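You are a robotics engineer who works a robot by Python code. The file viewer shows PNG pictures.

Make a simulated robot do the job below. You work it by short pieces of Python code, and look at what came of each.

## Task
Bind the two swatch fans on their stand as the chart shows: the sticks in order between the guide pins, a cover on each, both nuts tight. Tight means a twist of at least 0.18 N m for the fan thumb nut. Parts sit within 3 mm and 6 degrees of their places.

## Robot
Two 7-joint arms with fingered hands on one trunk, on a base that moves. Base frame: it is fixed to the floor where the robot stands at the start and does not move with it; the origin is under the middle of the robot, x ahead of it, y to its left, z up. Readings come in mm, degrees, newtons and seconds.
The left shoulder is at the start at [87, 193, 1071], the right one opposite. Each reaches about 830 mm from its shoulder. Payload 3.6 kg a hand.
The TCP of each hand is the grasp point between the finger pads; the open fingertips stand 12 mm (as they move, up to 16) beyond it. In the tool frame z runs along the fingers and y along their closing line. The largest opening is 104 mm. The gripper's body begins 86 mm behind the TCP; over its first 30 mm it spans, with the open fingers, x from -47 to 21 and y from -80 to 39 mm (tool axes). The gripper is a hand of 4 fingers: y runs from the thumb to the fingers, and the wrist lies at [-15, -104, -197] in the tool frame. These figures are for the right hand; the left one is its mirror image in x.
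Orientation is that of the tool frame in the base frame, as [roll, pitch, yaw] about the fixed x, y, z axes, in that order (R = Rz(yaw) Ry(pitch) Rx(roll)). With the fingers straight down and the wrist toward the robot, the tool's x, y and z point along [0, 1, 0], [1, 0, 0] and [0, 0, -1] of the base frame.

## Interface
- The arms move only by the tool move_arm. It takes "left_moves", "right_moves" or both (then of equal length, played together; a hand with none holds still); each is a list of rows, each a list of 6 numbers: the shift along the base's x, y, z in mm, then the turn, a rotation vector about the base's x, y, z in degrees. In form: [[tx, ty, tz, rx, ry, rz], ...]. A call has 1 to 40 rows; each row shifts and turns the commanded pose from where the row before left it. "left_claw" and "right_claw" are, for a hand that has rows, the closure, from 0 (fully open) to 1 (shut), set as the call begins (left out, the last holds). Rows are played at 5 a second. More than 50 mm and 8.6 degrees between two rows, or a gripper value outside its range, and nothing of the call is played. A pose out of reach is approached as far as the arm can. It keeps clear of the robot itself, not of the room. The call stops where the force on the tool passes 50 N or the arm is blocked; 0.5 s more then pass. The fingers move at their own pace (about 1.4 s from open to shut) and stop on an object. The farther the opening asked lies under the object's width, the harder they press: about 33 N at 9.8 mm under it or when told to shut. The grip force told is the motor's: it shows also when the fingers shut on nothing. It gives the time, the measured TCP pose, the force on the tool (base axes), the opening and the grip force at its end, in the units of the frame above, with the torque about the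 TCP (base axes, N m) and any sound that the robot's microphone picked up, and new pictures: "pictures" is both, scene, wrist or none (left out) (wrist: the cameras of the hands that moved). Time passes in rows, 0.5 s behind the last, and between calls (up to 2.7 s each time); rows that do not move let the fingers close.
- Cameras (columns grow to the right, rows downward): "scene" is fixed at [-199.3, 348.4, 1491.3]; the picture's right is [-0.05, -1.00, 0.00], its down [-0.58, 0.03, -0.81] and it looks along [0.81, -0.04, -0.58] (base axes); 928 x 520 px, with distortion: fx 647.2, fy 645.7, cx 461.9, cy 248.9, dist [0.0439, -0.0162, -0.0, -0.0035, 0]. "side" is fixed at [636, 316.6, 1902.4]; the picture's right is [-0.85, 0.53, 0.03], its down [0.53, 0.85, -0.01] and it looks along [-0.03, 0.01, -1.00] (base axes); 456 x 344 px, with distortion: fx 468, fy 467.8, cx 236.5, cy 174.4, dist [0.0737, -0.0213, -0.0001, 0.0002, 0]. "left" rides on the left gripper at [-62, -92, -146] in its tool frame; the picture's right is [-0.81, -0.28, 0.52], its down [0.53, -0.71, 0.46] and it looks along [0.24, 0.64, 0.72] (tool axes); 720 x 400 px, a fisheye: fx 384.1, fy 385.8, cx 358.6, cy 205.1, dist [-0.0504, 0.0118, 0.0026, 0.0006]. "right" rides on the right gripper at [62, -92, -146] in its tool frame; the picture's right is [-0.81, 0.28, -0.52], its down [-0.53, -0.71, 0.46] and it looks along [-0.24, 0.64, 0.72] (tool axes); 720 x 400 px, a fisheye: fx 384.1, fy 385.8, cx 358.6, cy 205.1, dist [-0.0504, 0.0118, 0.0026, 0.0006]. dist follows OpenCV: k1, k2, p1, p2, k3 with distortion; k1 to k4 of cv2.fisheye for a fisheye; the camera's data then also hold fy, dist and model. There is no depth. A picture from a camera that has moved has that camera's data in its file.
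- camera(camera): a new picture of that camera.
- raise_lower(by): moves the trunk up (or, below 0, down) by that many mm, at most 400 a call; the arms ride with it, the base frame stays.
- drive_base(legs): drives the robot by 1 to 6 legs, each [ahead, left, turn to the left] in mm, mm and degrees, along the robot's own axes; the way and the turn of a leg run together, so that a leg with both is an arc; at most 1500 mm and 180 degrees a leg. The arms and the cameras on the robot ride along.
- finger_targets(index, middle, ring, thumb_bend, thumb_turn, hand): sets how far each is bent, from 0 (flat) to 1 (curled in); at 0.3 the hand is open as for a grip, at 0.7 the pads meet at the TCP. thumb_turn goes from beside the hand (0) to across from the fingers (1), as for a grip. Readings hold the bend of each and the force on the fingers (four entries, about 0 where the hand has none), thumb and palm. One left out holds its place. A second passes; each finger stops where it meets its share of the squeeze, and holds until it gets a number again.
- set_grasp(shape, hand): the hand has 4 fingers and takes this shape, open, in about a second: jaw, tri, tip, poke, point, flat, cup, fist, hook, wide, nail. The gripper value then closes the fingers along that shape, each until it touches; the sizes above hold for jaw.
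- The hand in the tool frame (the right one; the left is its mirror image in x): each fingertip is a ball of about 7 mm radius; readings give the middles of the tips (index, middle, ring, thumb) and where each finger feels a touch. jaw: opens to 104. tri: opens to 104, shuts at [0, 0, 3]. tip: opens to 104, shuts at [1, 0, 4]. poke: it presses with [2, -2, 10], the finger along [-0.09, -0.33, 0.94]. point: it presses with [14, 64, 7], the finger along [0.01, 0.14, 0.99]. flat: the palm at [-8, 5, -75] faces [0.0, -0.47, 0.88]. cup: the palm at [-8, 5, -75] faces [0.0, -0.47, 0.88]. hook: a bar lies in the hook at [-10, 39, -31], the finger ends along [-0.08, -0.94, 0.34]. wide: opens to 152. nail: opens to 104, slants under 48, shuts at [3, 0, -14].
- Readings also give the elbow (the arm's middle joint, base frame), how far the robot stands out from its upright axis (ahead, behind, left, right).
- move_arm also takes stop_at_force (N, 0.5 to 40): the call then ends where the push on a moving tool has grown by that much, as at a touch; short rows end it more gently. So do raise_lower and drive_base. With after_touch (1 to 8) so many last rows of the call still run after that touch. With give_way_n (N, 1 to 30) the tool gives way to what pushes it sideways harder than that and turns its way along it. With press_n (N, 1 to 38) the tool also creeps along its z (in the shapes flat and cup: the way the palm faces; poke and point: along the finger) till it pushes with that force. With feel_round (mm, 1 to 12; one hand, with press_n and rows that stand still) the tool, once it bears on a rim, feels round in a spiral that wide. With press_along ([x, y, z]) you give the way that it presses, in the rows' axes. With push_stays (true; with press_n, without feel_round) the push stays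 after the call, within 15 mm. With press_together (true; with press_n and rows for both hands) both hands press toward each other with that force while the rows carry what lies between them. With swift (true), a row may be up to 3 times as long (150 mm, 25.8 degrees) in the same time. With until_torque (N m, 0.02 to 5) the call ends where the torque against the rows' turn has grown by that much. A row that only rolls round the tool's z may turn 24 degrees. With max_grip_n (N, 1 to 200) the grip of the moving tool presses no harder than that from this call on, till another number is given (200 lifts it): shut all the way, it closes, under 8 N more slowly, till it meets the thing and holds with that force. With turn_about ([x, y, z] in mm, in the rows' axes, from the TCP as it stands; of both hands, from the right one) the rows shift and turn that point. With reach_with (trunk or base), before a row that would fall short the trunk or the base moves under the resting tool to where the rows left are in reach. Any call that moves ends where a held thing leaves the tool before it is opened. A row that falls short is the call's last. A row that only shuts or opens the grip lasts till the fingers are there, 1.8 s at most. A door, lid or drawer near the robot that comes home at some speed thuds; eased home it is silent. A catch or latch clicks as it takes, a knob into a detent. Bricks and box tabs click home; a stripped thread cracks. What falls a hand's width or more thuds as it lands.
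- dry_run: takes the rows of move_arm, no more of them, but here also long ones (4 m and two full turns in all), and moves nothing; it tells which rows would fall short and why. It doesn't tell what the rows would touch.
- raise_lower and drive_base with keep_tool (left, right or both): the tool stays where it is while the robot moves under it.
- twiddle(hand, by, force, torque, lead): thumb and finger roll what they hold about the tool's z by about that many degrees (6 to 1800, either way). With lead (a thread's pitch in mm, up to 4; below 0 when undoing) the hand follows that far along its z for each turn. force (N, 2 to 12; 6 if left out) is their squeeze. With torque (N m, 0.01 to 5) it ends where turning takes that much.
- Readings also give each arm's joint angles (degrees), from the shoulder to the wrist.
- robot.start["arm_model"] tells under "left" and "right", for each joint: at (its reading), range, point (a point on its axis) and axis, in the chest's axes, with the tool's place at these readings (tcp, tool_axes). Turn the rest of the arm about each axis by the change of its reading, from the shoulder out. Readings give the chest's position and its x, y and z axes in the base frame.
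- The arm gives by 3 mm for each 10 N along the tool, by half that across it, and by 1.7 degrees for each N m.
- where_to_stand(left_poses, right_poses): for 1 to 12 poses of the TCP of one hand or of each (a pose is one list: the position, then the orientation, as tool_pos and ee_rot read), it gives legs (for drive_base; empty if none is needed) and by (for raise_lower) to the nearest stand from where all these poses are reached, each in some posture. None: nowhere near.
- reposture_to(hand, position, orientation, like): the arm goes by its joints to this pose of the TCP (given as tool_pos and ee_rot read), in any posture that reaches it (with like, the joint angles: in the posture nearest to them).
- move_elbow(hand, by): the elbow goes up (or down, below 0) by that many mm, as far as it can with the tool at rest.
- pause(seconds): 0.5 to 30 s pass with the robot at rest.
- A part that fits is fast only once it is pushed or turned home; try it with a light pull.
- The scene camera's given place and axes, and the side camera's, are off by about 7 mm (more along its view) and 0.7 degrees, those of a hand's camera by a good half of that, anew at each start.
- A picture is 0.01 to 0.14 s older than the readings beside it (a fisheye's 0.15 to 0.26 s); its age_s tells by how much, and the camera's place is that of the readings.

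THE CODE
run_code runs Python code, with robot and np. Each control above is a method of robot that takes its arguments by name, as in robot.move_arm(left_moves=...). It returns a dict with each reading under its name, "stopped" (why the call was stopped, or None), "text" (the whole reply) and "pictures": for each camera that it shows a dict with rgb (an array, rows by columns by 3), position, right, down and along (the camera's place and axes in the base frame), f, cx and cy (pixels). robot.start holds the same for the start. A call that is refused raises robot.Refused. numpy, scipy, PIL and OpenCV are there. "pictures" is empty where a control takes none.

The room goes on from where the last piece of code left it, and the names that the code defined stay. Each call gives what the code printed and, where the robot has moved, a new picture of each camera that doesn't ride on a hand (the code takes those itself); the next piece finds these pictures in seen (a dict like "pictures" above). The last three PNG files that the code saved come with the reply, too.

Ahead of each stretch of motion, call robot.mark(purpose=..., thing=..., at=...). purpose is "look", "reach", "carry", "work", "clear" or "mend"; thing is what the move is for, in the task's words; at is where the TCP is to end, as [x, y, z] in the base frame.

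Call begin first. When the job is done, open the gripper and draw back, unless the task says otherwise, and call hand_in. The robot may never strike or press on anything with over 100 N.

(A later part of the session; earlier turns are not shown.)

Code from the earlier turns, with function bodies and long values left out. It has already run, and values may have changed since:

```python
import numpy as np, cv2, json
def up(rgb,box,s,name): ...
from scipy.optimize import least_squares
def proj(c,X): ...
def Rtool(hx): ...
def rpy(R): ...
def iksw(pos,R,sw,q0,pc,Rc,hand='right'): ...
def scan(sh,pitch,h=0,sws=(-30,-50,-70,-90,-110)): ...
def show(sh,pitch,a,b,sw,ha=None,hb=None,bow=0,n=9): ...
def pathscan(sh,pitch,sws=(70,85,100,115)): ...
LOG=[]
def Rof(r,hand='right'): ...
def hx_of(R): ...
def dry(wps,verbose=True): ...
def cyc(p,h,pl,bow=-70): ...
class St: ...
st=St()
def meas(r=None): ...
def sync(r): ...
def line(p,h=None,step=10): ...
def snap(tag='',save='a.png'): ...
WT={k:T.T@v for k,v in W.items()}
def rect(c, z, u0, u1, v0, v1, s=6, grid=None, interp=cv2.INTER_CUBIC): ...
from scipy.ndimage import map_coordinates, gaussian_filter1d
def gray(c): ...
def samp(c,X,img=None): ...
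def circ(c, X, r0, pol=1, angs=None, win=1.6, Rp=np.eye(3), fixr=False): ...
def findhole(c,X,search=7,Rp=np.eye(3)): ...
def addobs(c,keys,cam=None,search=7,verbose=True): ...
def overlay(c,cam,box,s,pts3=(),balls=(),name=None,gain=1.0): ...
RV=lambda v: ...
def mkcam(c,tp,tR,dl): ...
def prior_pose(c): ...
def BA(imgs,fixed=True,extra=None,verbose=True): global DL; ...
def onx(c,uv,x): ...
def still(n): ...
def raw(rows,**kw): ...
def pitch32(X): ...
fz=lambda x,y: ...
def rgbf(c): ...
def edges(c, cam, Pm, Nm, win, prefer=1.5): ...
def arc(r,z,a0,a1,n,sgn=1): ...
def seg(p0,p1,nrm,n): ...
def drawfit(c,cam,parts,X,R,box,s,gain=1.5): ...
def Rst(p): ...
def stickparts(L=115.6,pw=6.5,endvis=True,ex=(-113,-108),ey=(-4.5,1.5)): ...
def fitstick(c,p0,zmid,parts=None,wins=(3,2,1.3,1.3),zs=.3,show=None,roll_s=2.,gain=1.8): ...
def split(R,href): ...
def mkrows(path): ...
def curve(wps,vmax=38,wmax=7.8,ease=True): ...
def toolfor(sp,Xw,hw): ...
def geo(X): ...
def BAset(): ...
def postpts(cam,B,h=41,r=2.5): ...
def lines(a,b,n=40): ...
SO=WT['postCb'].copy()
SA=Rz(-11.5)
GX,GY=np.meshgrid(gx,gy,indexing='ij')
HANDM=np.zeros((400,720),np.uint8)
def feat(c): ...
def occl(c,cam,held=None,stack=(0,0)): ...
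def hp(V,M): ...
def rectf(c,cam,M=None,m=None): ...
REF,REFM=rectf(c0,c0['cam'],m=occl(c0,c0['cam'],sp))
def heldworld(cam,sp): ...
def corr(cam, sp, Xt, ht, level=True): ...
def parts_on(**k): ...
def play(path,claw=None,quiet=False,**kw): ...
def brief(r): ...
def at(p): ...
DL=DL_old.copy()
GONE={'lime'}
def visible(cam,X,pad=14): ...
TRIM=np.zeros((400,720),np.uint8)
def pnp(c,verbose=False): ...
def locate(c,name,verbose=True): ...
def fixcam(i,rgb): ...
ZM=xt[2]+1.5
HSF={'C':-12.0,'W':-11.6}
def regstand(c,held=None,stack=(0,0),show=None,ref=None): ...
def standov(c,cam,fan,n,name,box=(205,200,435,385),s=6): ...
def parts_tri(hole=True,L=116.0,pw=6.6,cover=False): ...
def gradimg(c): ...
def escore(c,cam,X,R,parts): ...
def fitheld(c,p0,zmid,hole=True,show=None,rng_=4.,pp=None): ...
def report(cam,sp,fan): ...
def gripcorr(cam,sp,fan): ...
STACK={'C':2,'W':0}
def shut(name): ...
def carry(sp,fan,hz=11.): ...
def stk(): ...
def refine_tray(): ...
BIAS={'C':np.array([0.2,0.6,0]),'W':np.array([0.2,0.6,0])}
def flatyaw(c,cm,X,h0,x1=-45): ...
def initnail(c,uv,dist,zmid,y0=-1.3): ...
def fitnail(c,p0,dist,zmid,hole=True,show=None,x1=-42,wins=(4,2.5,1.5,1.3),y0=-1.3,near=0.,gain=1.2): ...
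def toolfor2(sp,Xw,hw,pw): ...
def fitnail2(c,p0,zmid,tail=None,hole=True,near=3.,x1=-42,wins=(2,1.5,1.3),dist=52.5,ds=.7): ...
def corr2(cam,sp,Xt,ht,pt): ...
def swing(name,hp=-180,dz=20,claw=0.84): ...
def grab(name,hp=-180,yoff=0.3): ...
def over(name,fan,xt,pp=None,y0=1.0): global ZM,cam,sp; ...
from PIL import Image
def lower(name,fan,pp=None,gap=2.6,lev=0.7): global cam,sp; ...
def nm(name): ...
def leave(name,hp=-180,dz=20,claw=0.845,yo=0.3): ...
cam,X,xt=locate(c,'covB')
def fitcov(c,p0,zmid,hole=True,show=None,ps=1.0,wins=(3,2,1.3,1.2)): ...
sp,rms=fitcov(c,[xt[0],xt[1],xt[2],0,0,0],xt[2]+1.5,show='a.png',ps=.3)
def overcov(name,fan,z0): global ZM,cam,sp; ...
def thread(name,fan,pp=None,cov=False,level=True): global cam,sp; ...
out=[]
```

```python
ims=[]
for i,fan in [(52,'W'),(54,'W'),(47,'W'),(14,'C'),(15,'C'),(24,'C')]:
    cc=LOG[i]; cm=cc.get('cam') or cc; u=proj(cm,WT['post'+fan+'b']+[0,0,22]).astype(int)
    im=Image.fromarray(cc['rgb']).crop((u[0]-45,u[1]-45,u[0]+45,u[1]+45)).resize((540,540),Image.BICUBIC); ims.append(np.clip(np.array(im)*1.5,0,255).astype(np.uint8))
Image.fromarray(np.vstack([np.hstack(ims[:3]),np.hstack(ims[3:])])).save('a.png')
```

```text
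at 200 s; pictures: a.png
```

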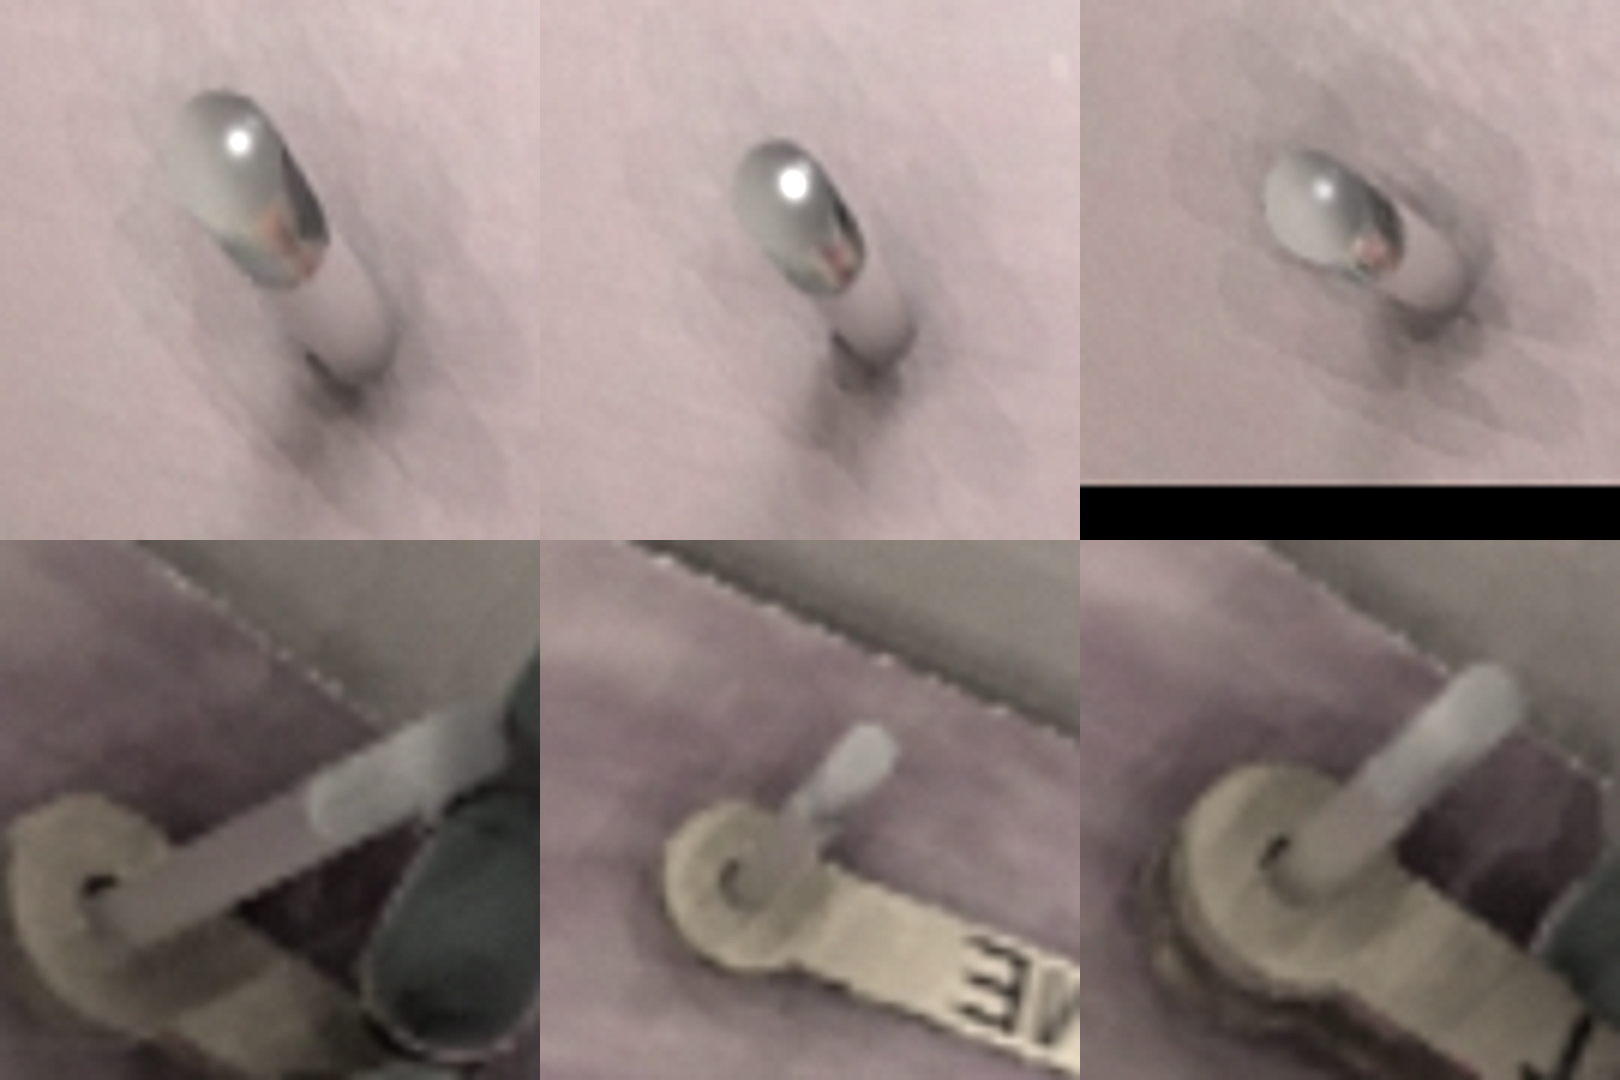

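```python
h,t=split(st.R,st.h); p=st.p+SA@np.array([.3,0,0])
W=[(0,0,1.5),(0,0,4.5),(0.3,0.5,6.5),(-.4,.4,8),(-.4,-.5,9.3),(.3,-.4,10.4),(0,0,11.2)]
r=play([(p+SA@np.array([a,b,0])-[0,0,z],h,t) for a,b,z in W],stop_at_force=4); print(r['stopped'])
c=snap('covB_low',None); sp0=sp; sp,rms=fitcov(c,sp,ZM,False,ps=4); print(sp,rms)
cam,e,ncc=regstand(c,sp,(9,0)); report(cam,sp,'C'); print(cam['tp'])
standov(c,cam,'C',9,'a.png',box=(235,185,485,385),s=5)
```

```text
t 201.6 tcp [ 650.4 -586.6  862.1] hx -9.8 | cmd [ 647.9 -585.4  861.4] -9.4 | F [-0.5 -0.2  1.6] M [ 0.01 -0.01 -0.02] w 7.7 g 5.2 ff [2.7, 2.8, 0.1, 0.1, 5.1] touch [[9.3, 6.2, 4.2], [-9.3, 5.4, 3.4], None, [-1.0, -5.9, 2.4]]
None
[36.21  2.62  4.88 -1.78  1.94  2.04] 0.29030166610276725
hole-tip (stand axes) [  0.39  -1.68 -13.65] heading -12.49 pitch -1.88 at pins [ 0.43 -1.35 -2.88]
[ 649.76 -587.98  862.15]
at 202 s; pictures: scene, side, a.png
```

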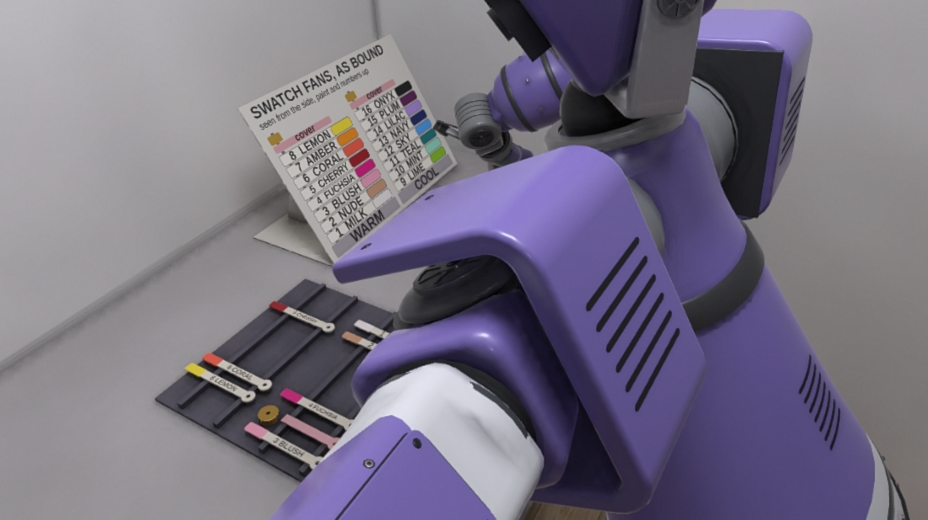

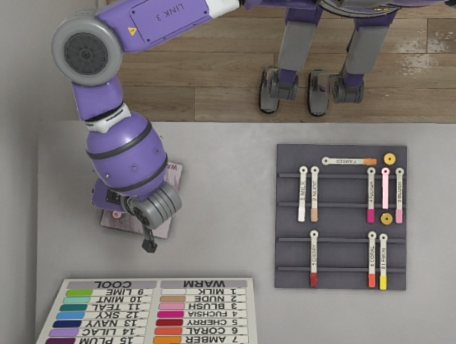

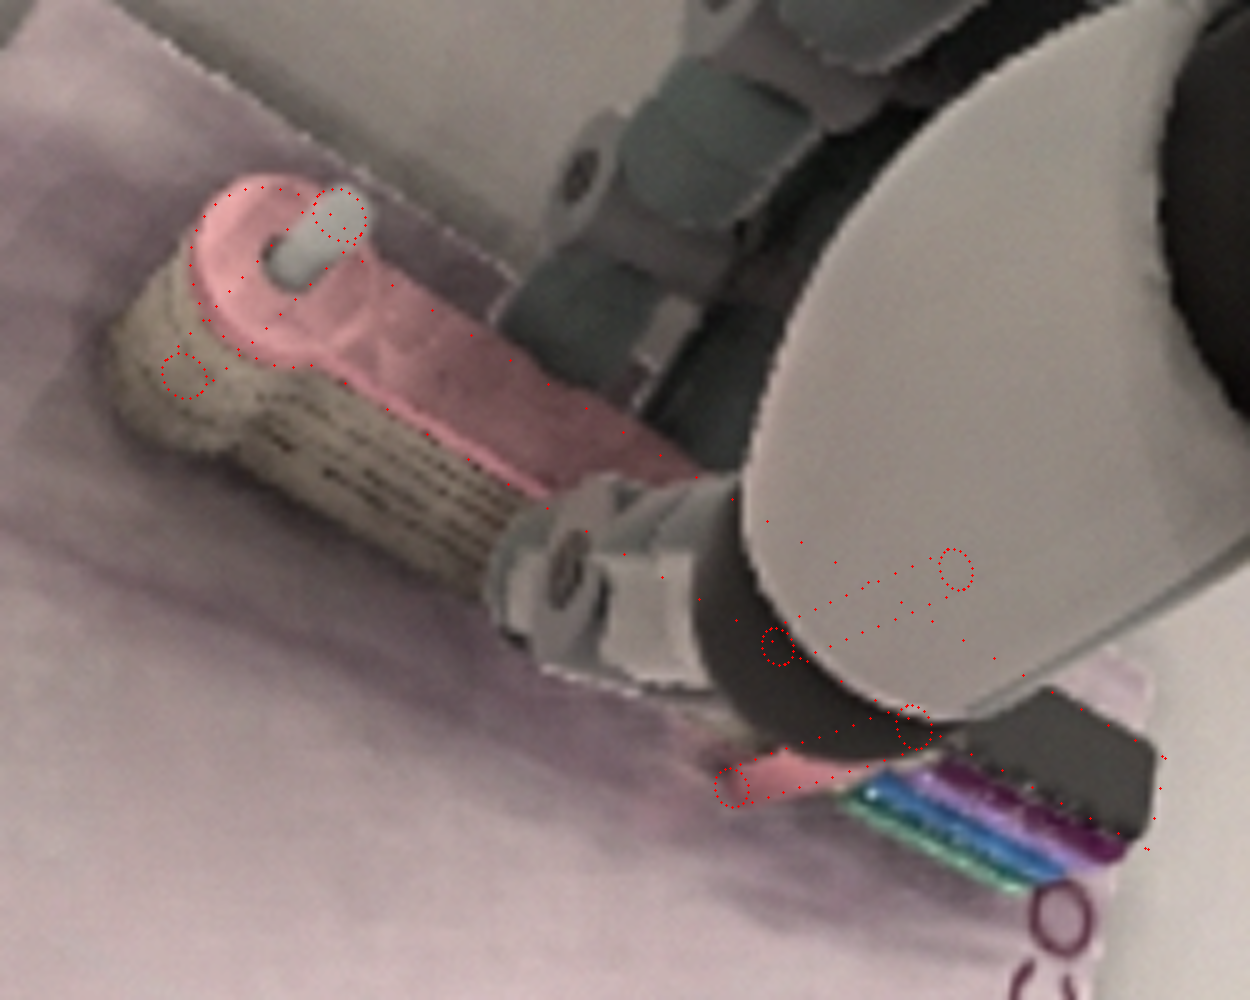

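```python
STACK['C']=9
for cc in LOG[-16:]:
    print(cc['tag'],np.round(cc['tips'],1).tolist())
```

```text
onyx_pre [[9.5, 15.5, 5.1], [-9.2, 15.0, 4.2], [-24.8, -6.7, -54.8], [0.1, -16.3, 2.8]]
onyx_down [[9.5, 15.5, 5.1], [-9.2, 15.0, 4.2], [-24.8, -6.7, -54.8], [0.1, -16.3, 2.8]]
onyx_shut [[9.2, 10.4, 4.8], [-7.5, 11.2, 4.1], [-25.3, -7.1, -62.3], [-0.7, -12.3, 2.5]]
onyx_over [[9.1, 10.9, 5.2], [-7.5, 11.2, 4.1], [-25.4, -5.4, -63.5], [1.1, -12.3, 3.1]]
onyx_in [[10.0, 10.0, 3.6], [-7.5, 11.2, 4.1], [-25.4, -5.4, -63.5], [-1.0, -11.7, 2.7]]
onyx_in2 [[10.0, 10.0, 3.6], [-7.5, 11.2, 4.1], [-25.4, -5.4, -63.5], [-1.0, -11.7, 2.7]]
onyx_re [[10.2, 10.1, 4.6], [-8.8, 10.4, 3.8], [-25.4, -5.4, -63.5], [-1.0, -11.7, 2.7]]
onyx_in [[10.3, 11.2, 5.1], [-8.8, 10.4, 3.8], [-25.4, -5.4, -63.5], [0.8, -12.7, 3.5]]
onyx_low [[10.5, 10.0, 4.8], [-9.0, 11.9, 4.0], [-25.4, -5.4, -63.5], [0.8, -12.7, 3.5]]
covB_pre [[8.9, 15.0, 3.8], [-9.5, 14.6, 3.8], [-24.7, -6.8, -54.8], [-0.2, -15.9, 1.9]]
covB_pre [[8.9, 15.0, 3.8], [-9.5, 14.6, 3.8], [-24.7, -6.8, -54.8], [-0.2, -15.9, 1.9]]
covB_down [[8.9, 15.0, 3.8], [-9.5, 14.6, 3.8], [-24.7, -6.8, -54.8], [-0.2, -15.9, 1.9]]
covB_shut [[8.4, 10.8, 4.6], [-8.7, 11.6, 4.3], [-24.3, -7.1, -60.9], [0.5, -12.1, 2.5]]
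covB_over [[8.4, 10.8, 4.6], [-8.7, 11.6, 4.3], [-24.6, -5.5, -65.1], [0.9, -12.7, 4.1]]
covB_in [[8.4, 10.8, 4.6], [-8.7, 11.6, 4.3], [-24.6, -5.5, -65.1], [0.9, -12.7, 4.1]]
covB_low [[8.4, 10.8, 4.6], [-8.7, 11.6, 4.3], [-24.6, -5.5, -65.1], [-0.8, -11.3, 3.4]]
at 202 s; pictures: none, as the robot has not moved
```

```python
print(REFM.shape, SO, SA)
try: print(GX.shape)
except Exception as e: print(e)
im=np.clip(128+hp(REF[0],REFM)*1200,0,255).astype(np.uint8)*REFM
Image.fromarray(cv2.resize(im[::-1,::-1].astype(np.uint8),None,fx=3,fy=3)).save('a.png')
up(LOG[46]['rgb'],(0,0,720,400),2,'b.png')
```

```text
(207, 295) [ 684.82 -595.5   830.21] [[ 0.98  0.2   0.  ]
 [-0.2   0.98 -0.  ]
 [-0.    0.    1.  ]]
(207, 295)
at 202 s; pictures: a.png, b.png
```

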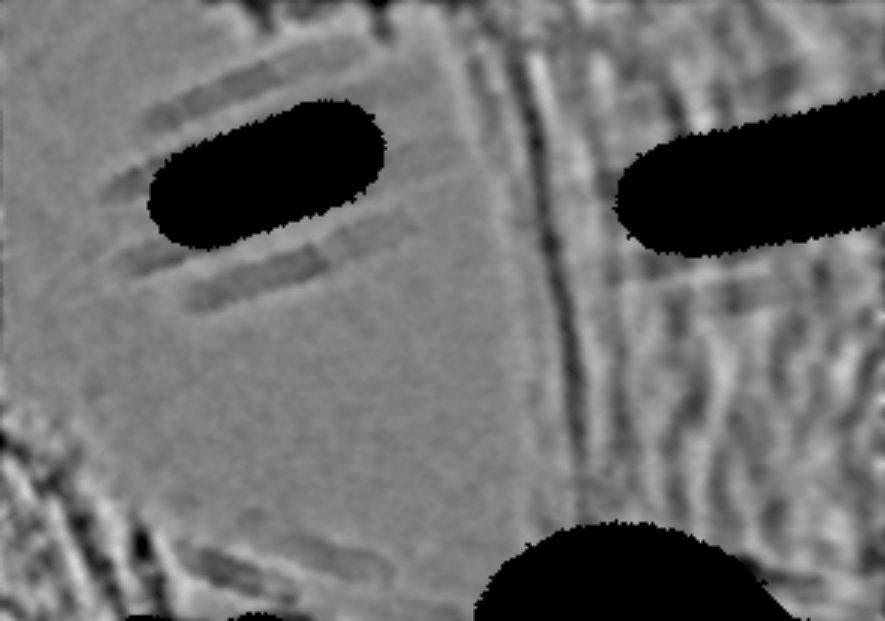

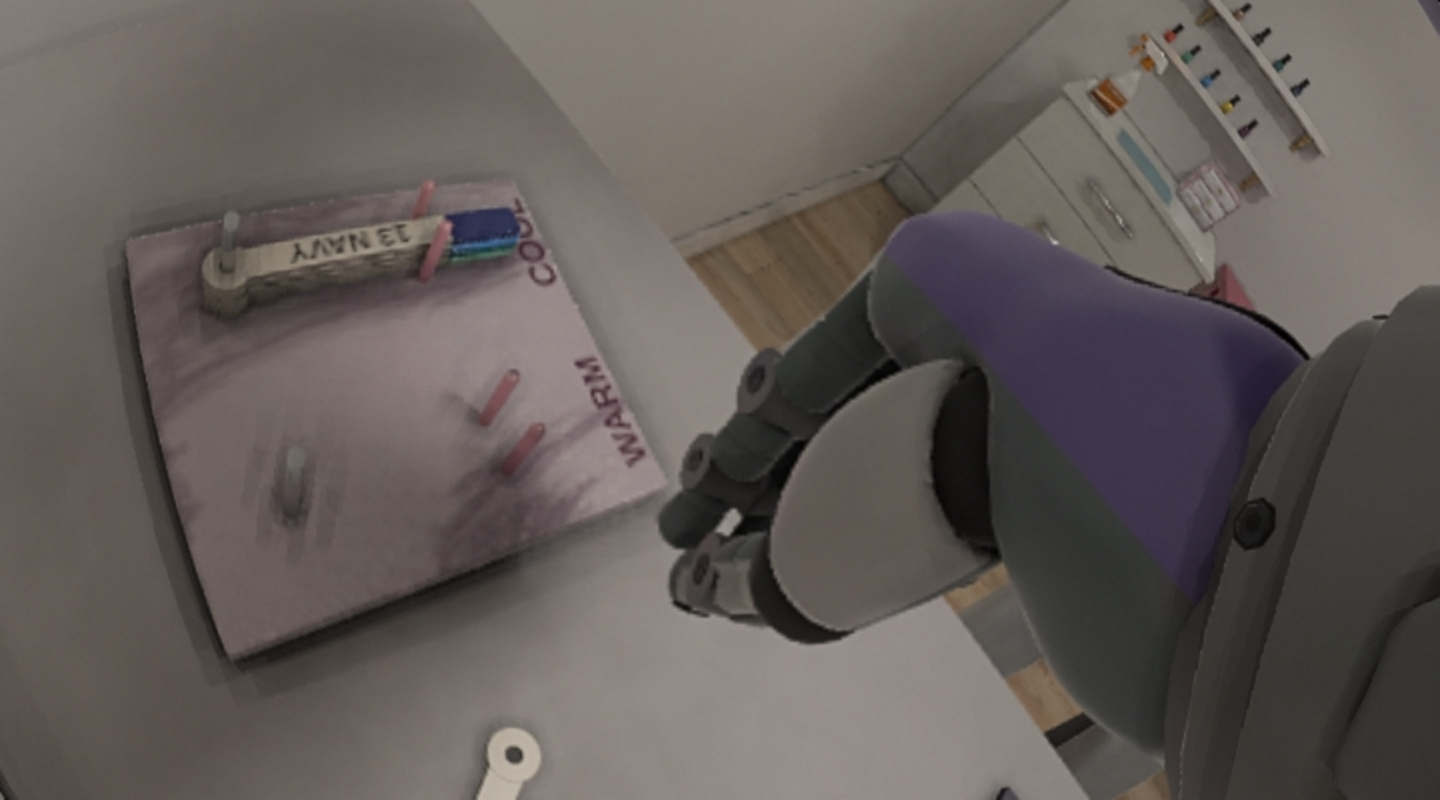

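```python
r=leave('milk',hp=-181,claw=0.86,yo=0.9); assert not r['stopped']
up(robot.camera(camera='side')['pictures']['side']['rgb'],(85,135,200,250),8,'b.png')
xt=grab('milk',hp=-181,yoff=0.9)
up(LOG[-1]['rgb'],(160,120,560,400),3,'a.png')
```

```text
t 208.1 tcp [ 620.6 -183.3  861.7] hx 178.7 | cmd [ 618.7 -182.2  862.6] -181.0 | F [-0.1  0.1  0.2] M [0.02 0.   0.02] w 13.4 g 0.0 ff [0.0, 0.1, 0.1, 0.0, 0.0] touch None
pnp ['milk', 'nude', 'cherry', 'amber'] [-1.18 -0.22 -0.64 -0.01  0.16 -0.2 ] rms px 0.29
milk hole [ 582.43 -180.78  837.8 ] in tool [37.21  1.41 23.15] tool [ 619.63 -183.17  860.89]
pnp ['nude', 'cherry', 'amber'] [-0.92 -0.96 -0.06  0.06 -0.    0.  ] rms px 2.96
milk hole [ 582.63 -181.51  837.8 ] in tool [36.53  1.2   4.95] tool [ 619.12 -183.54  842.8 ]
open: hole in tool [36.53  1.2   4.95] read z 842.8
trimmed: hole in tool [36.42  1.49  4.57]
t 211.0 tcp [ 618.  -184.2  843.1] hx 178.7 | cmd [ 617.5 -181.7  842.2] -181.0 | F [0.1 0.1 0. ] M [ 0.02  0.   -0.01] w 5.0 g 5.2 ff [3.2, 3.3, 0.1, 0.1, 6.3] touch [[9.1, 5.2, 5.9], [-8.9, 4.8, 3.5], None, [-0.2, -6.2, 3.0]]
shut: hole in tool [35.69  0.49  3.55]
at 211 s; pictures: scene, side, b.png, a.png
```

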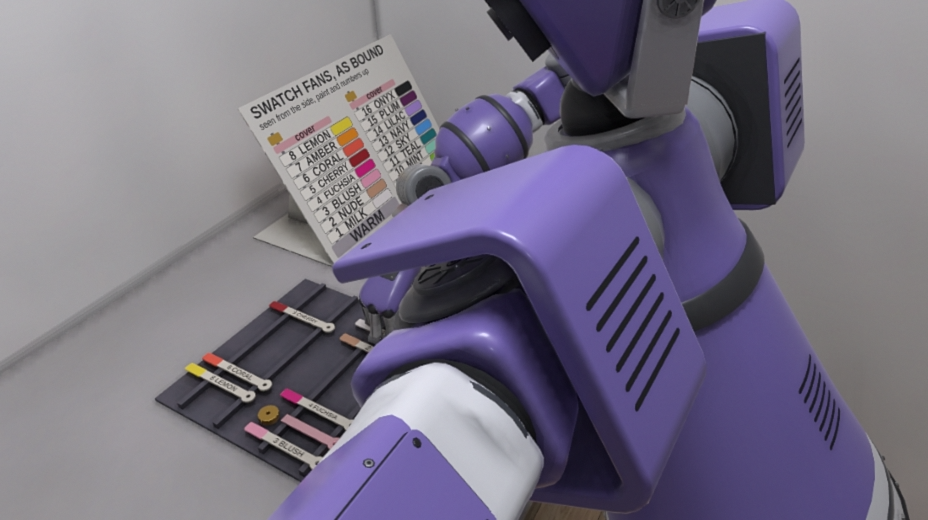

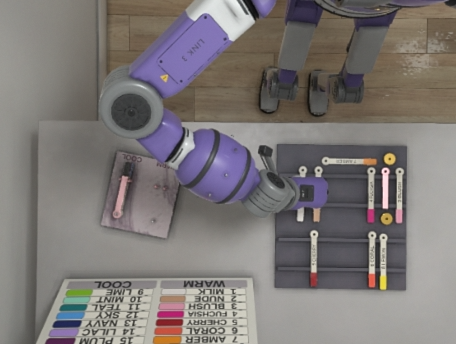

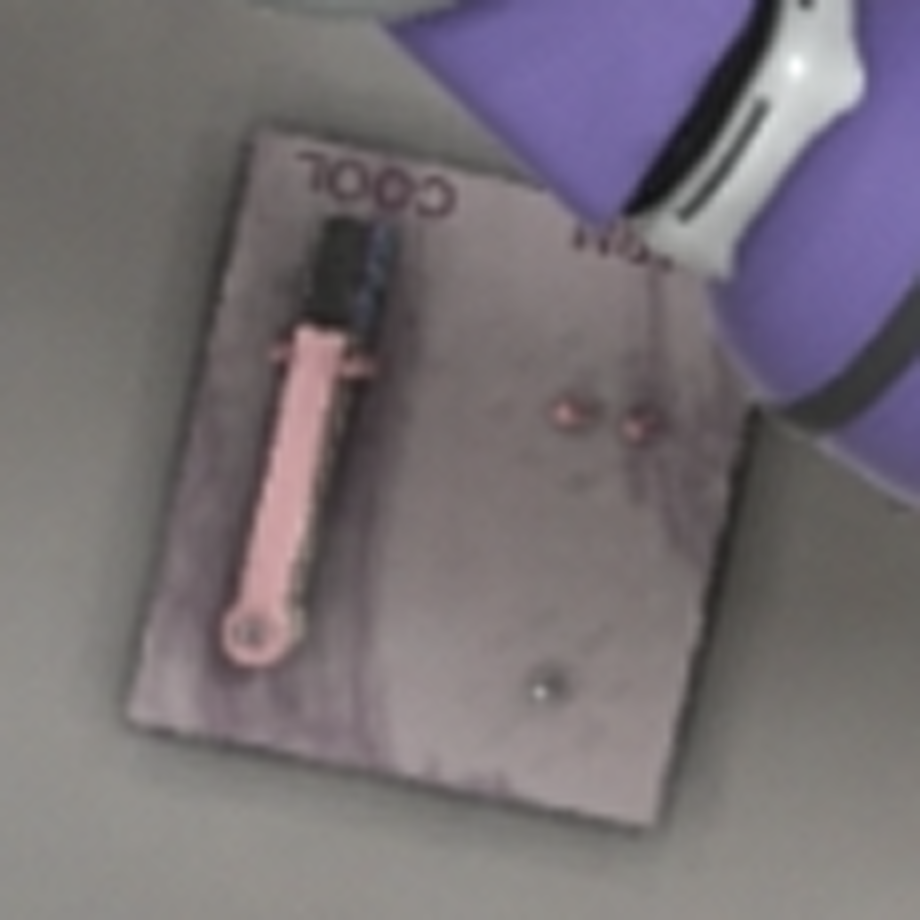

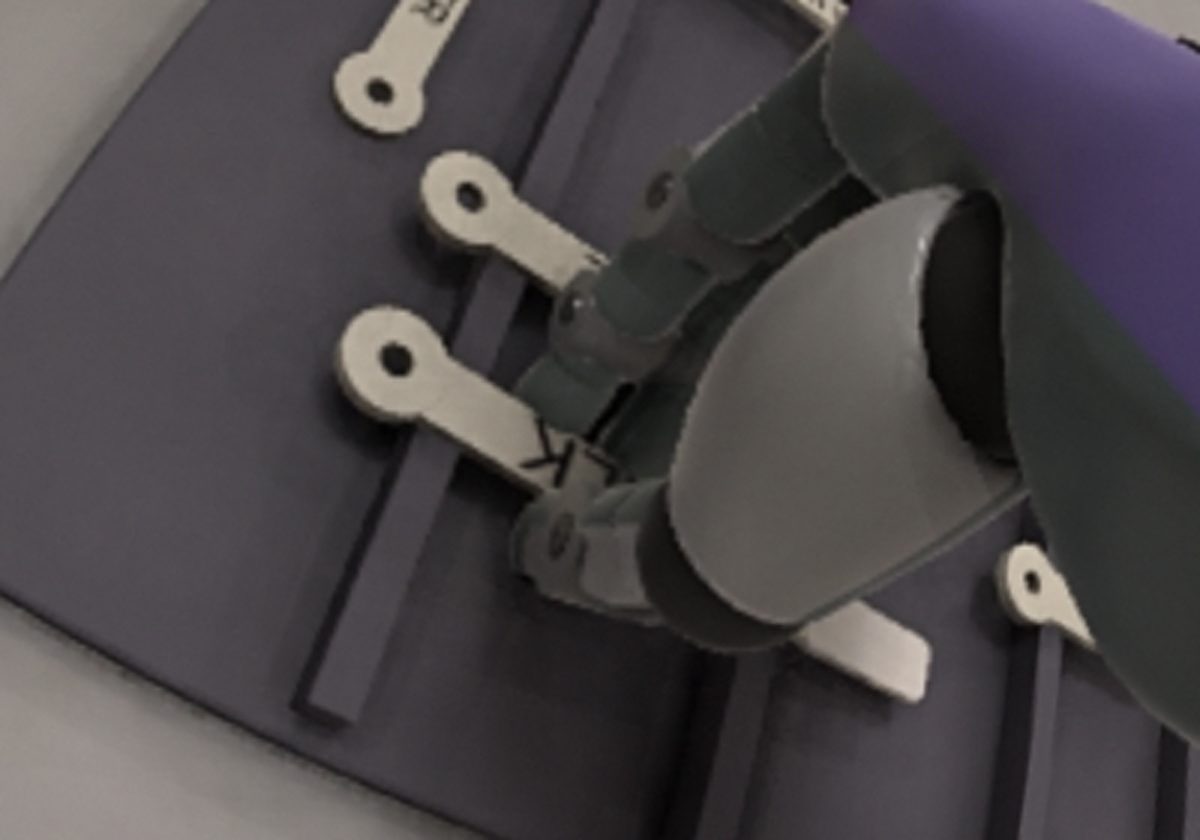

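```python
GONE.add('nude')
for cc in LOG[-4:]:
    cam,X,xt_=locate(cc,'milk',True); Xn,r_,e_,s_=findhole(cam,WT['nude']+[0,3,0],6); print(cc['tag'],'nude',Xn,s_, 'read',cc['tp'])
GONE.discard('nude')
for cc in LOG:
    if cc['tag'].endswith(('_shut','_shut2')) or cc['tag'] in('lilac_over',): 
        tp=cc['tips']; print(cc['tag'],'gap',round((tp[0,1]+tp[1,1])/2-tp[3,1],1),'read z',cc['tp'][2].round(1),'cam z',cc['cam']['tp'][2].round(1) if 'cam' in cc else None,'cmd',cc['cmd'][0][2].round(1))
```

```text
pnp ['cherry', 'amber'] [-1.38 -0.12 -0.85 -0.01  0.08 -0.29] rms px 0.12
milk hole [ 582.24 -180.78  837.8 ] in tool [37.24  1.26 22.88] tool [ 619.43 -183.08  860.68]
milk_pre nude [ 582.2  -155.13  837.8 ] 134.13299051187178 read [ 620.56 -183.29  861.7 ]
pnp ['cherry', 'amber'] [-1.1  -0.41  0.08  0.01  0.02 -0.25] rms px 0.06
milk hole [ 582.49 -180.71  837.8 ] in tool [36.51  1.29  5.1 ] tool [ 618.94 -182.99  842.94]
milk_down nude [ 582.6  -149.21  837.8 ] 119.7577792535929 read [ 620.12 -182.98  842.8 ]
pnp ['fuchsia', 'cherry', 'amber'] [ 0.39  0.14 -0.19 -0.03  0.05 -0.19] rms px 0.18
milk hole [ 582.36 -180.82  837.8 ] in tool [36.42  1.49  4.57] tool [ 618.72 -183.26  842.4 ]
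milk_down2 nude [ 582.45 -147.53  837.8 ] 118.42219720387627 read [ 618.07 -184.04  843.  ]
pnp ['cherry', 'amber'] [-0.19 -0.26 -1.32 -0.01  0.06 -0.17] rms px 0.11
milk hole [ 582.43 -182.36  837.8 ] in tool [35.69  0.49  3.55] tool [ 618.09 -183.78  841.36]
milk_shut nude [ 582.42 -146.64  837.8 ] 127.22830890098109 read [ 618.04 -184.18  843.1 ]
lime_shut gap 16.2 read z 819.2 cam z None cmd 826.0
mint_shut gap 9.2 read z 840.1 cam z 839.2 cmd 838.7
mint_shut2 gap 23.6 read z 841.8 cam z 841.8 cmd 841.8
teal_shut gap 23.8 read z 842.7 cam z 841.6 cmd 842.1
sky_shut gap 23.2 read z 841.4 cam z 840.7 cmd 840.8
navy_shut gap 22.6 read z 842.1 cam z 842.2 cmd 842.2
lilac_shut gap 21.4 read z 842.6 cam z 842.4 cmd 843.0
lilac_over gap 11.4 read z 913.7 cam z 913.9 cmd 913.7
lilac2_shut gap 7.2 read z 814.3 cam z None cmd 821.7
lilac2_shut2 gap 16.3 read z 813.6 cam z None cmd 816.9
plum_shut gap 21.6 read z 840.9 cam z 840.7 cmd 842.4
onyx_shut gap 23.1 read z 840.2 cam z 841.0 cmd 842.4
covB_shut gap 23.3 read z 841.5 cam z 840.8 cmd 841.5
milk_shut gap 22.3 read z 843.1 cam z 841.4 cmd 842.2
at 211 s; pictures: none, as the robot has not moved
```

```python
WT['nude']=np.array([582.4,-146.6,837.8])
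over('milk','W',xt,y0=1.0)
standov(LOG[-1],cam,'W',0,'a.png',box=(200,150,520,390),s=4)
```

```text
on rails [35.59  0.38  3.53  0.06  0.86  0.5 ] 0.34
t 216.5 tcp [ 665.4 -508.9  882.7] hx -10.5 | cmd [ 664.9 -508.1  885. ] -10.3 | F [ 0.5 -0.  -0.3] M [-0.03  0.07  0.02] w 4.9 g 5.1 ff [3.0, 3.2, 0.1, 0.0, 6.1] touch [[9.2, 4.9, 5.1], [-8.2, 5.2, 3.9], None, [-0.1, -7.2, 3.5]]
held [35.73 -0.09  4.27 -0.96  0.46  1.81] 0.27
reg [ 0.09 -0.61  1.81 -0.56] 0.45
hole-tip (stand axes) [0.63 0.92 9.13] heading -11.49 pitch -1.36 at pins [ 0.66  0.94 19.18]
Traceback (most recent call last):
  File "code102", line 2, in <module>
    over('milk','W',xt,y0=1.0)
    ~~~~^^^^^^^^^^^^^^^^^^^^^^
  File "code80", line 11, in over
    assert rms<.45 and ncc>.5,'check'
           ^^^^^^^^^^^^^^^^^^
AssertionError: check
at 216 s; pictures: scene, side, b.png
```

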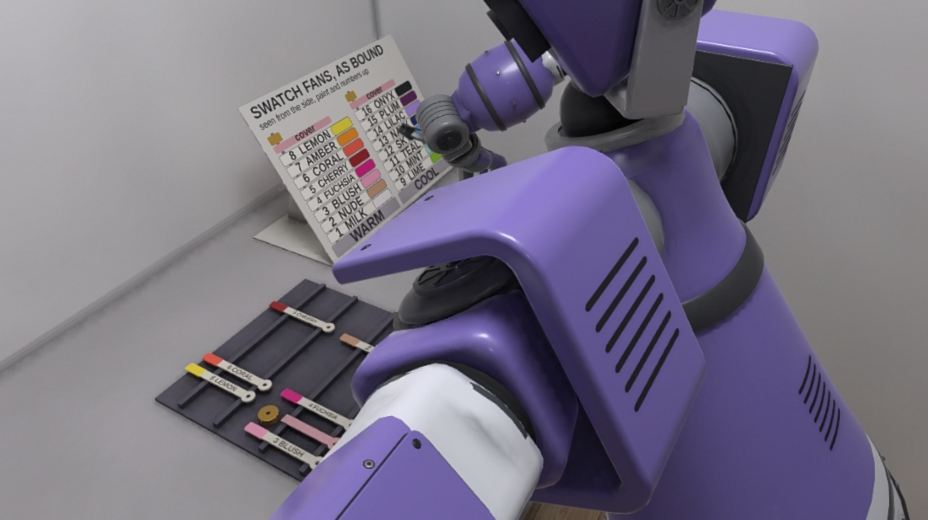

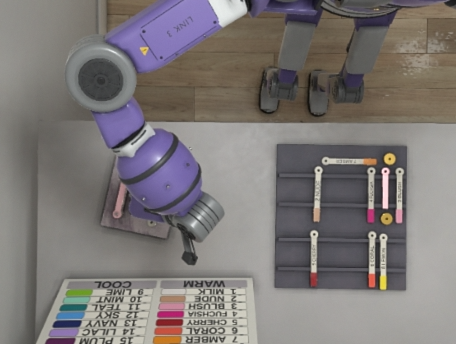

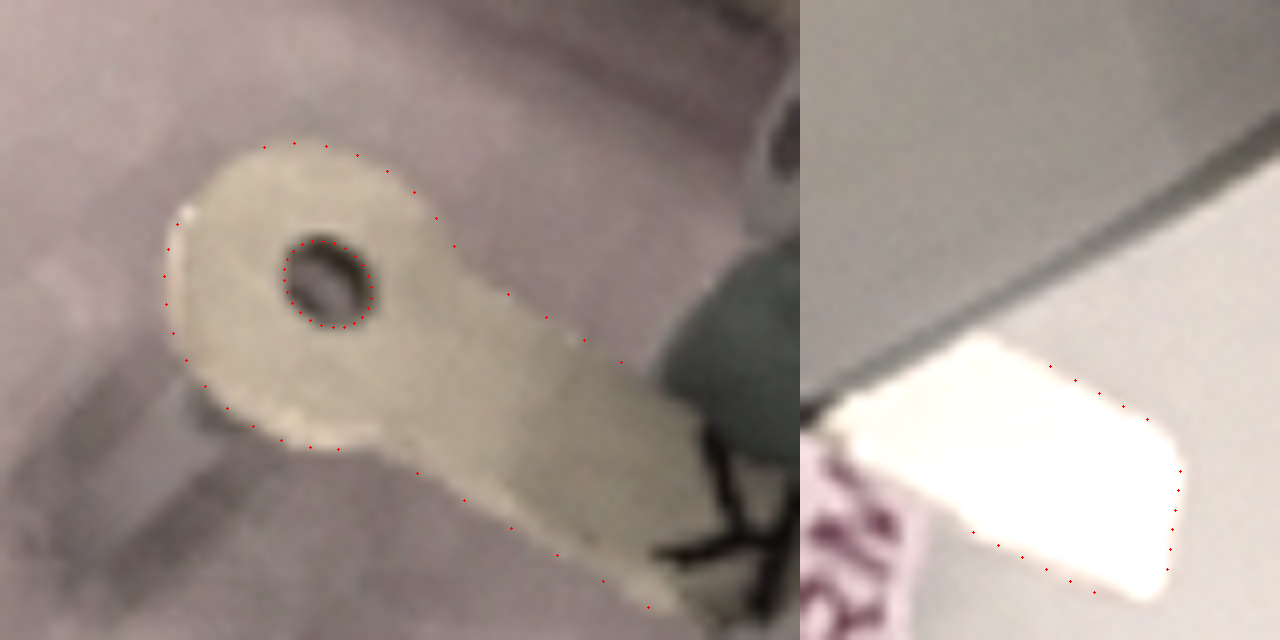

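```python
c=LOG[-1]; cam,e,ncc=regstand(c,sp,stk(),show='b.png')
def standpts(cam):
    P=[]
    for fan in 'CW': P+=postpts(cam,WT['post'+fan+'b'],40.7)+postpts(cam,WT['g'+fan+'1b'],32.4,2.3)+postpts(cam,WT['g'+fan+'2b'],32.4,2.3)
    cs=[WT[k] for k in('st1','st2','st4','st3','st1')]
    for a,b in zip(cs,cs[1:]): P.append(a+(b-a)*np.linspace(0,1,30)[:,None])
    return P
overlay(c,cam,(130,90,530,400),4,pts3=standpts(cam),gain=1.6,name='a.png')
```

```text
at 216 s; pictures: b.png, a.png
```

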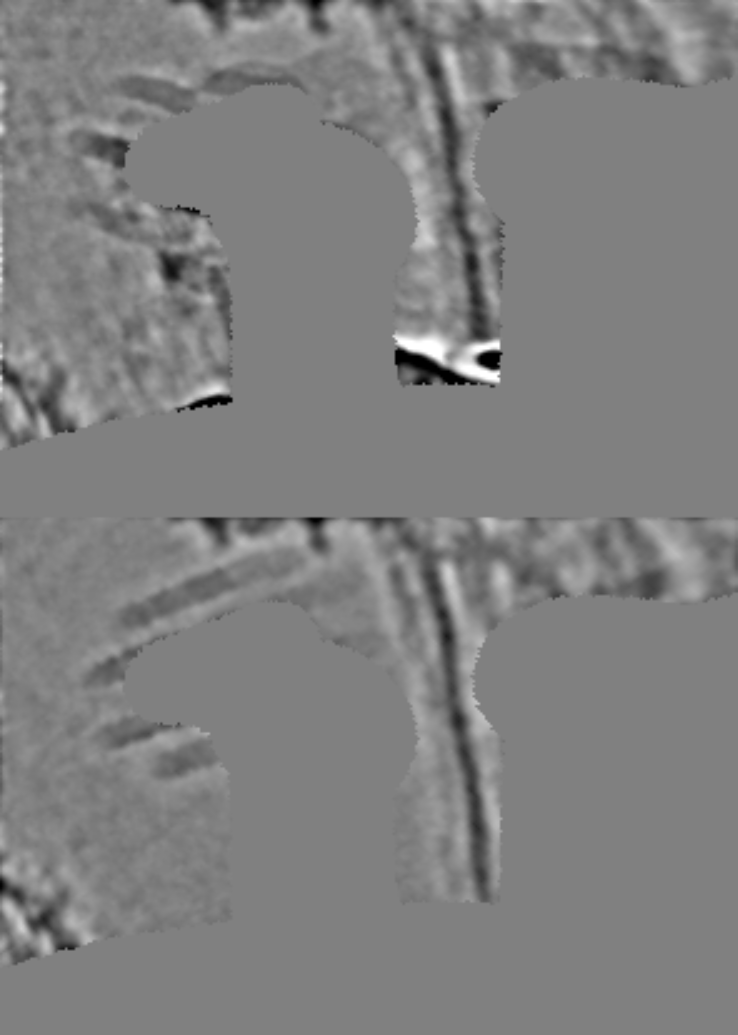

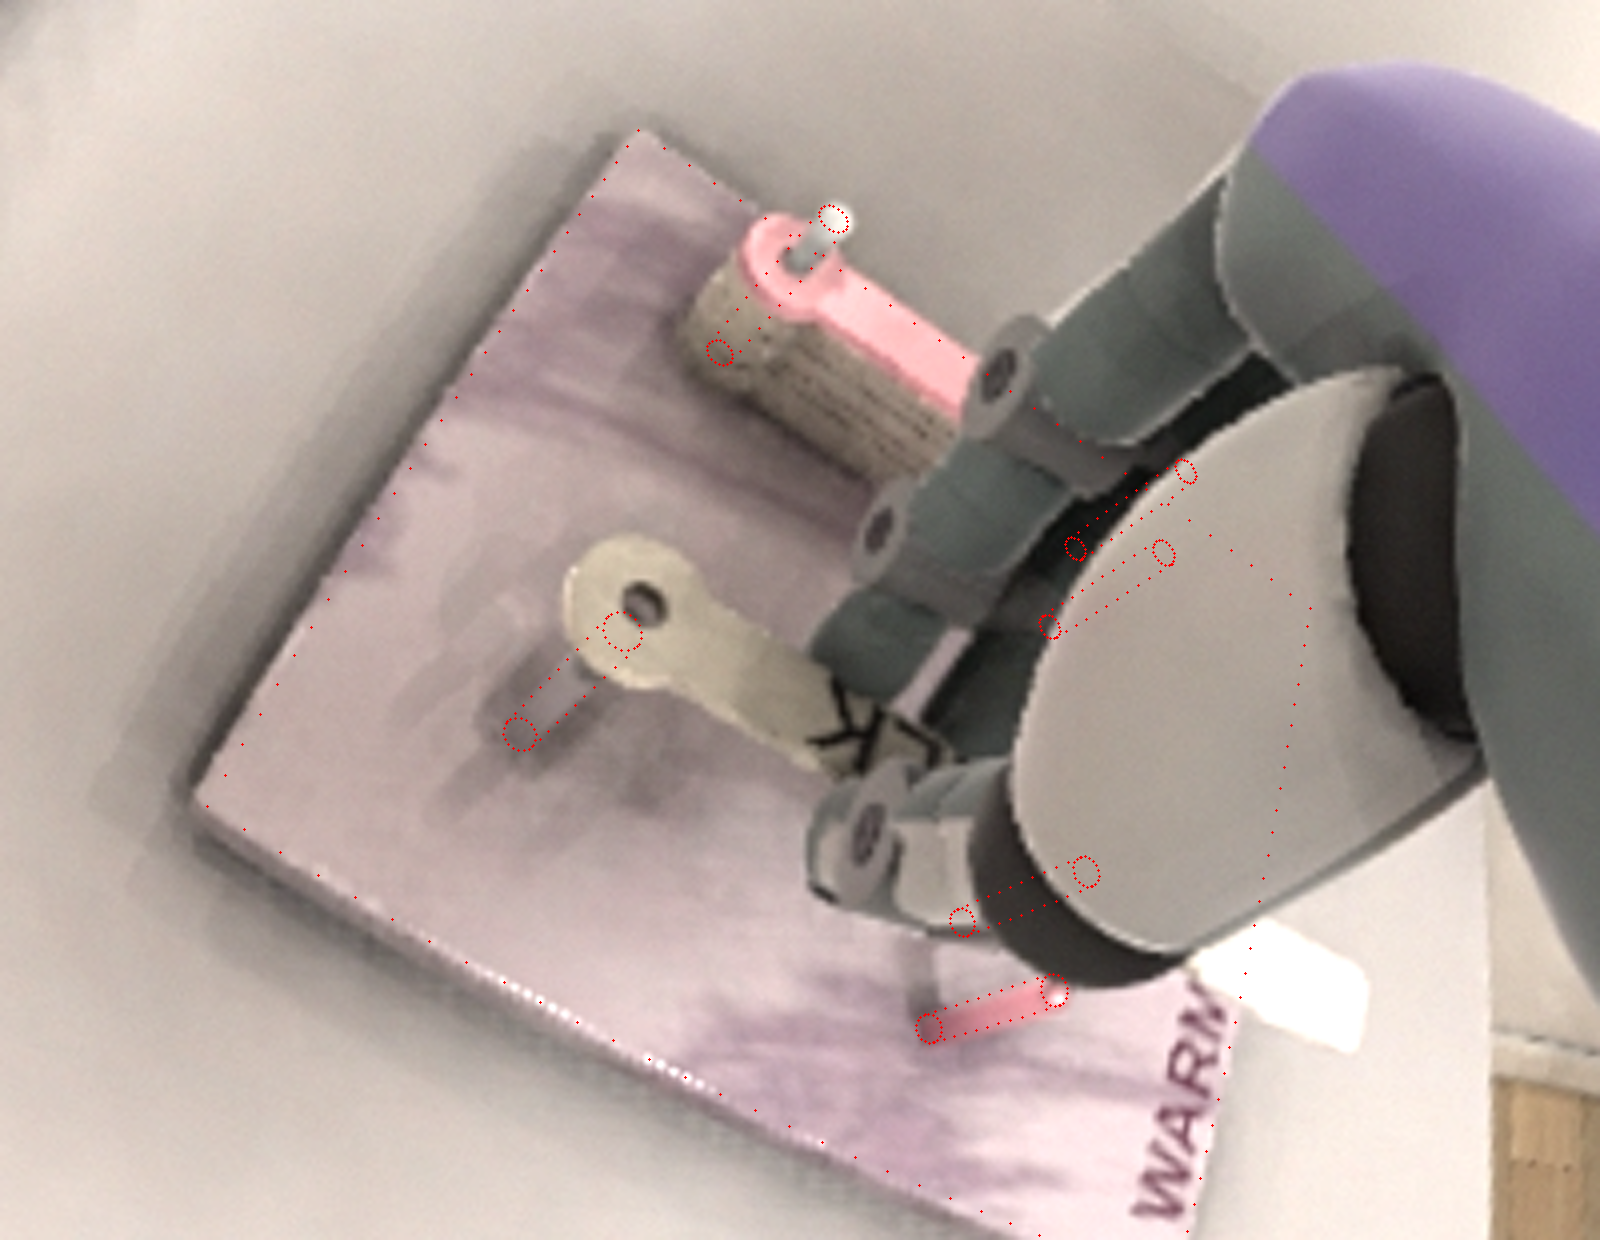

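```python
print([SA.T@(WT[k]-SO) for k in('st1','st2','st3','st4','postWb','gW1b','gW2b')])
gx,gy=np.arange(-138,33,.6),np.arange(8,113,.6); GXW,GYW=np.meshgrid(gx,gy,indexing='ij'); GWW=SO+GXW[...,None]*SA[:,0]+GYW[...,None]*SA[:,1]
HM2=((TRIM>0)|(HANDM>0)).astype(np.uint8)
def occl2(c,cam,held,stack,hm=None):
    m=(cv2.dilate((TRIM>0).astype(np.uint8),np.ones((9,9),np.uint8)) if hm is None else hm).copy()
    def blob(X,th): cv2.polylines(m,[proj(cam,X).round().astype(np.int32)],False,1,th)
    for k,n in zip(('postC','postW'),stack):
        B=WT[k+'b']; blob(B+np.linspace(0,42,6)[:,None]*[0,0,1],24); 
        for z in np.arange(0,n*3+.1,3)[1:]:
            blob(B+[0,0,z]+np.linspace(0,-115,12)[:,None]*SA[:,0],36); blob(np.array([B+[0,0,z]]*2),52)
    blob(np.array([WT['postWb']-8*SA[:,0]]*2),80)
    for k in('gW1','gW2','gC1','gC2'): blob(WT[k+'b']+np.linspace(0,34,6)[:,None]*[0,0,1],20)
    if held is not None:
        X=cam['tp']+(held[:3]+np.linspace(0,-116,12)[:,None]*Rst(held)[:,0])@cam['tR'].T; blob(X,36); blob(X[[0,0]],held[6] if len(held)>6 else 54)
    return m
def rectw(c,cam,M=None,m=None):
    uv=proj(cam,GWW.reshape(-1,3)).astype(np.float32); X,Y=uv[:,0].reshape(GXW.shape),uv[:,1].reshape(GXW.shape)
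    if M is None: M=(X>2)&(X<717)&(Y>2)&(Y<397)&(cv2.remap(m,X,Y,cv2.INTER_NEAREST)==0)
    return [map_coordinates(f,[Y,X],order=1,mode='nearest') for f in feat(c)],M
cW0=c; camW0=cam; REFW=rectw(c,cam,m=occl2(c,cam,sp,stk()))
regC=regstand
def regW(c,held=None,stack=(0,0),show=None,hm=None):
    tp,tR=prior_pose(c); cam=mkcam(c,tp,tR,DL); _,M=rectw(c,cam,m=occl2(c,cam,held,stack,hm)); RF,RM=REFW; M=M&RM
    Rh=[hp(v,M) for v in RF]; piv=WT['postWb']
    def cam_(e):
        Q=RV([0,0,e[3]]); return mkcam(c,piv+Q@(tp-piv)+e[:3],Q@tR,DL)
    def f(e):
        V,_=rectw(c,cam_(e),M); return np.r_[np.concatenate([(hp(v,M)-a)[M][::2] for v,a in zip(V,Rh)])/.02/4,(e[:3]-[.8,-.8,.4])/[1.2,1.2,.8],(e[3]+.56)/.4]
    s=least_squares(f,[.8,-.8,.4,-.56],loss='soft_l1',f_scale=.25,x_scale=[1,1,1,.3],jac=lambda e:np.stack([(f(e+d)-f(e-d))/(2*d.sum()) for d in np.diag([.15,.15,.3,.05])],1),max_nfev=14)
    cam=cam_(s.x); V,_=rectw(c,cam,M); a,b=hp(V[0],M)[M],Rh[0][M]; ncc=(a@b)/np.sqrt((a@a)*(b@b))
    if show: Image.fromarray(cv2.resize(np.clip(128+np.hstack([hp(V[0],M)[::-1,::-1],Rh[0][::-1,::-1]])*1200,0,255).astype(np.uint8),None,fx=3,fy=3)).save(show)
    c['cam']=cam; return cam,s.x,ncc
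def regstand(c,held=None,stack=(0,0),show=None):
    return (regW if c['tp'][1]>-550 else regC)(c,held,stack,show=show)
cam,e,ncc=regstand(c,sp,stk(),show='b.png'); print(e,ncc,cam['tp'],camW0['tp'])
for i in (46,58,8):
    try:
        cm,e,n=regW(LOG[i],None,(5 if i==46 else 6 if i==58 else 0,0),hm=HM2); print(i,LOG[i]['tag'],e,n)
    except Exception as ex: print(ex)
```

```text
[array([-134.81,  114.56,   -0.01]), array([-134.63,  -32.35,   -0.01]), array([ 33.27, 115.05,  -0.02]), array([ 33.84, -34.22,  -0.01]), array([-0.07, 80.92,  0.  ]), array([-76.09,  90.49,  -0.01]), array([-76.07,  71.27,  -0.01])]
[ 0.87 -0.78  1.81 -0.56] 0.9999998039637025 [ 666.62 -508.68  884.51] [ 666.63 -508.67  884.51]
46 lilac_over [ 2.57 -0.44  1.22 -0.67] 0.9269301112568146
58 lilac_placed [ 0.85 -1.11  1.89 -0.49] 0.7648461013854718
8 stand_way [ 0.1   1.83  1.18 -0.17] 0.9050156332049608
at 216 s; pictures: b.png
```

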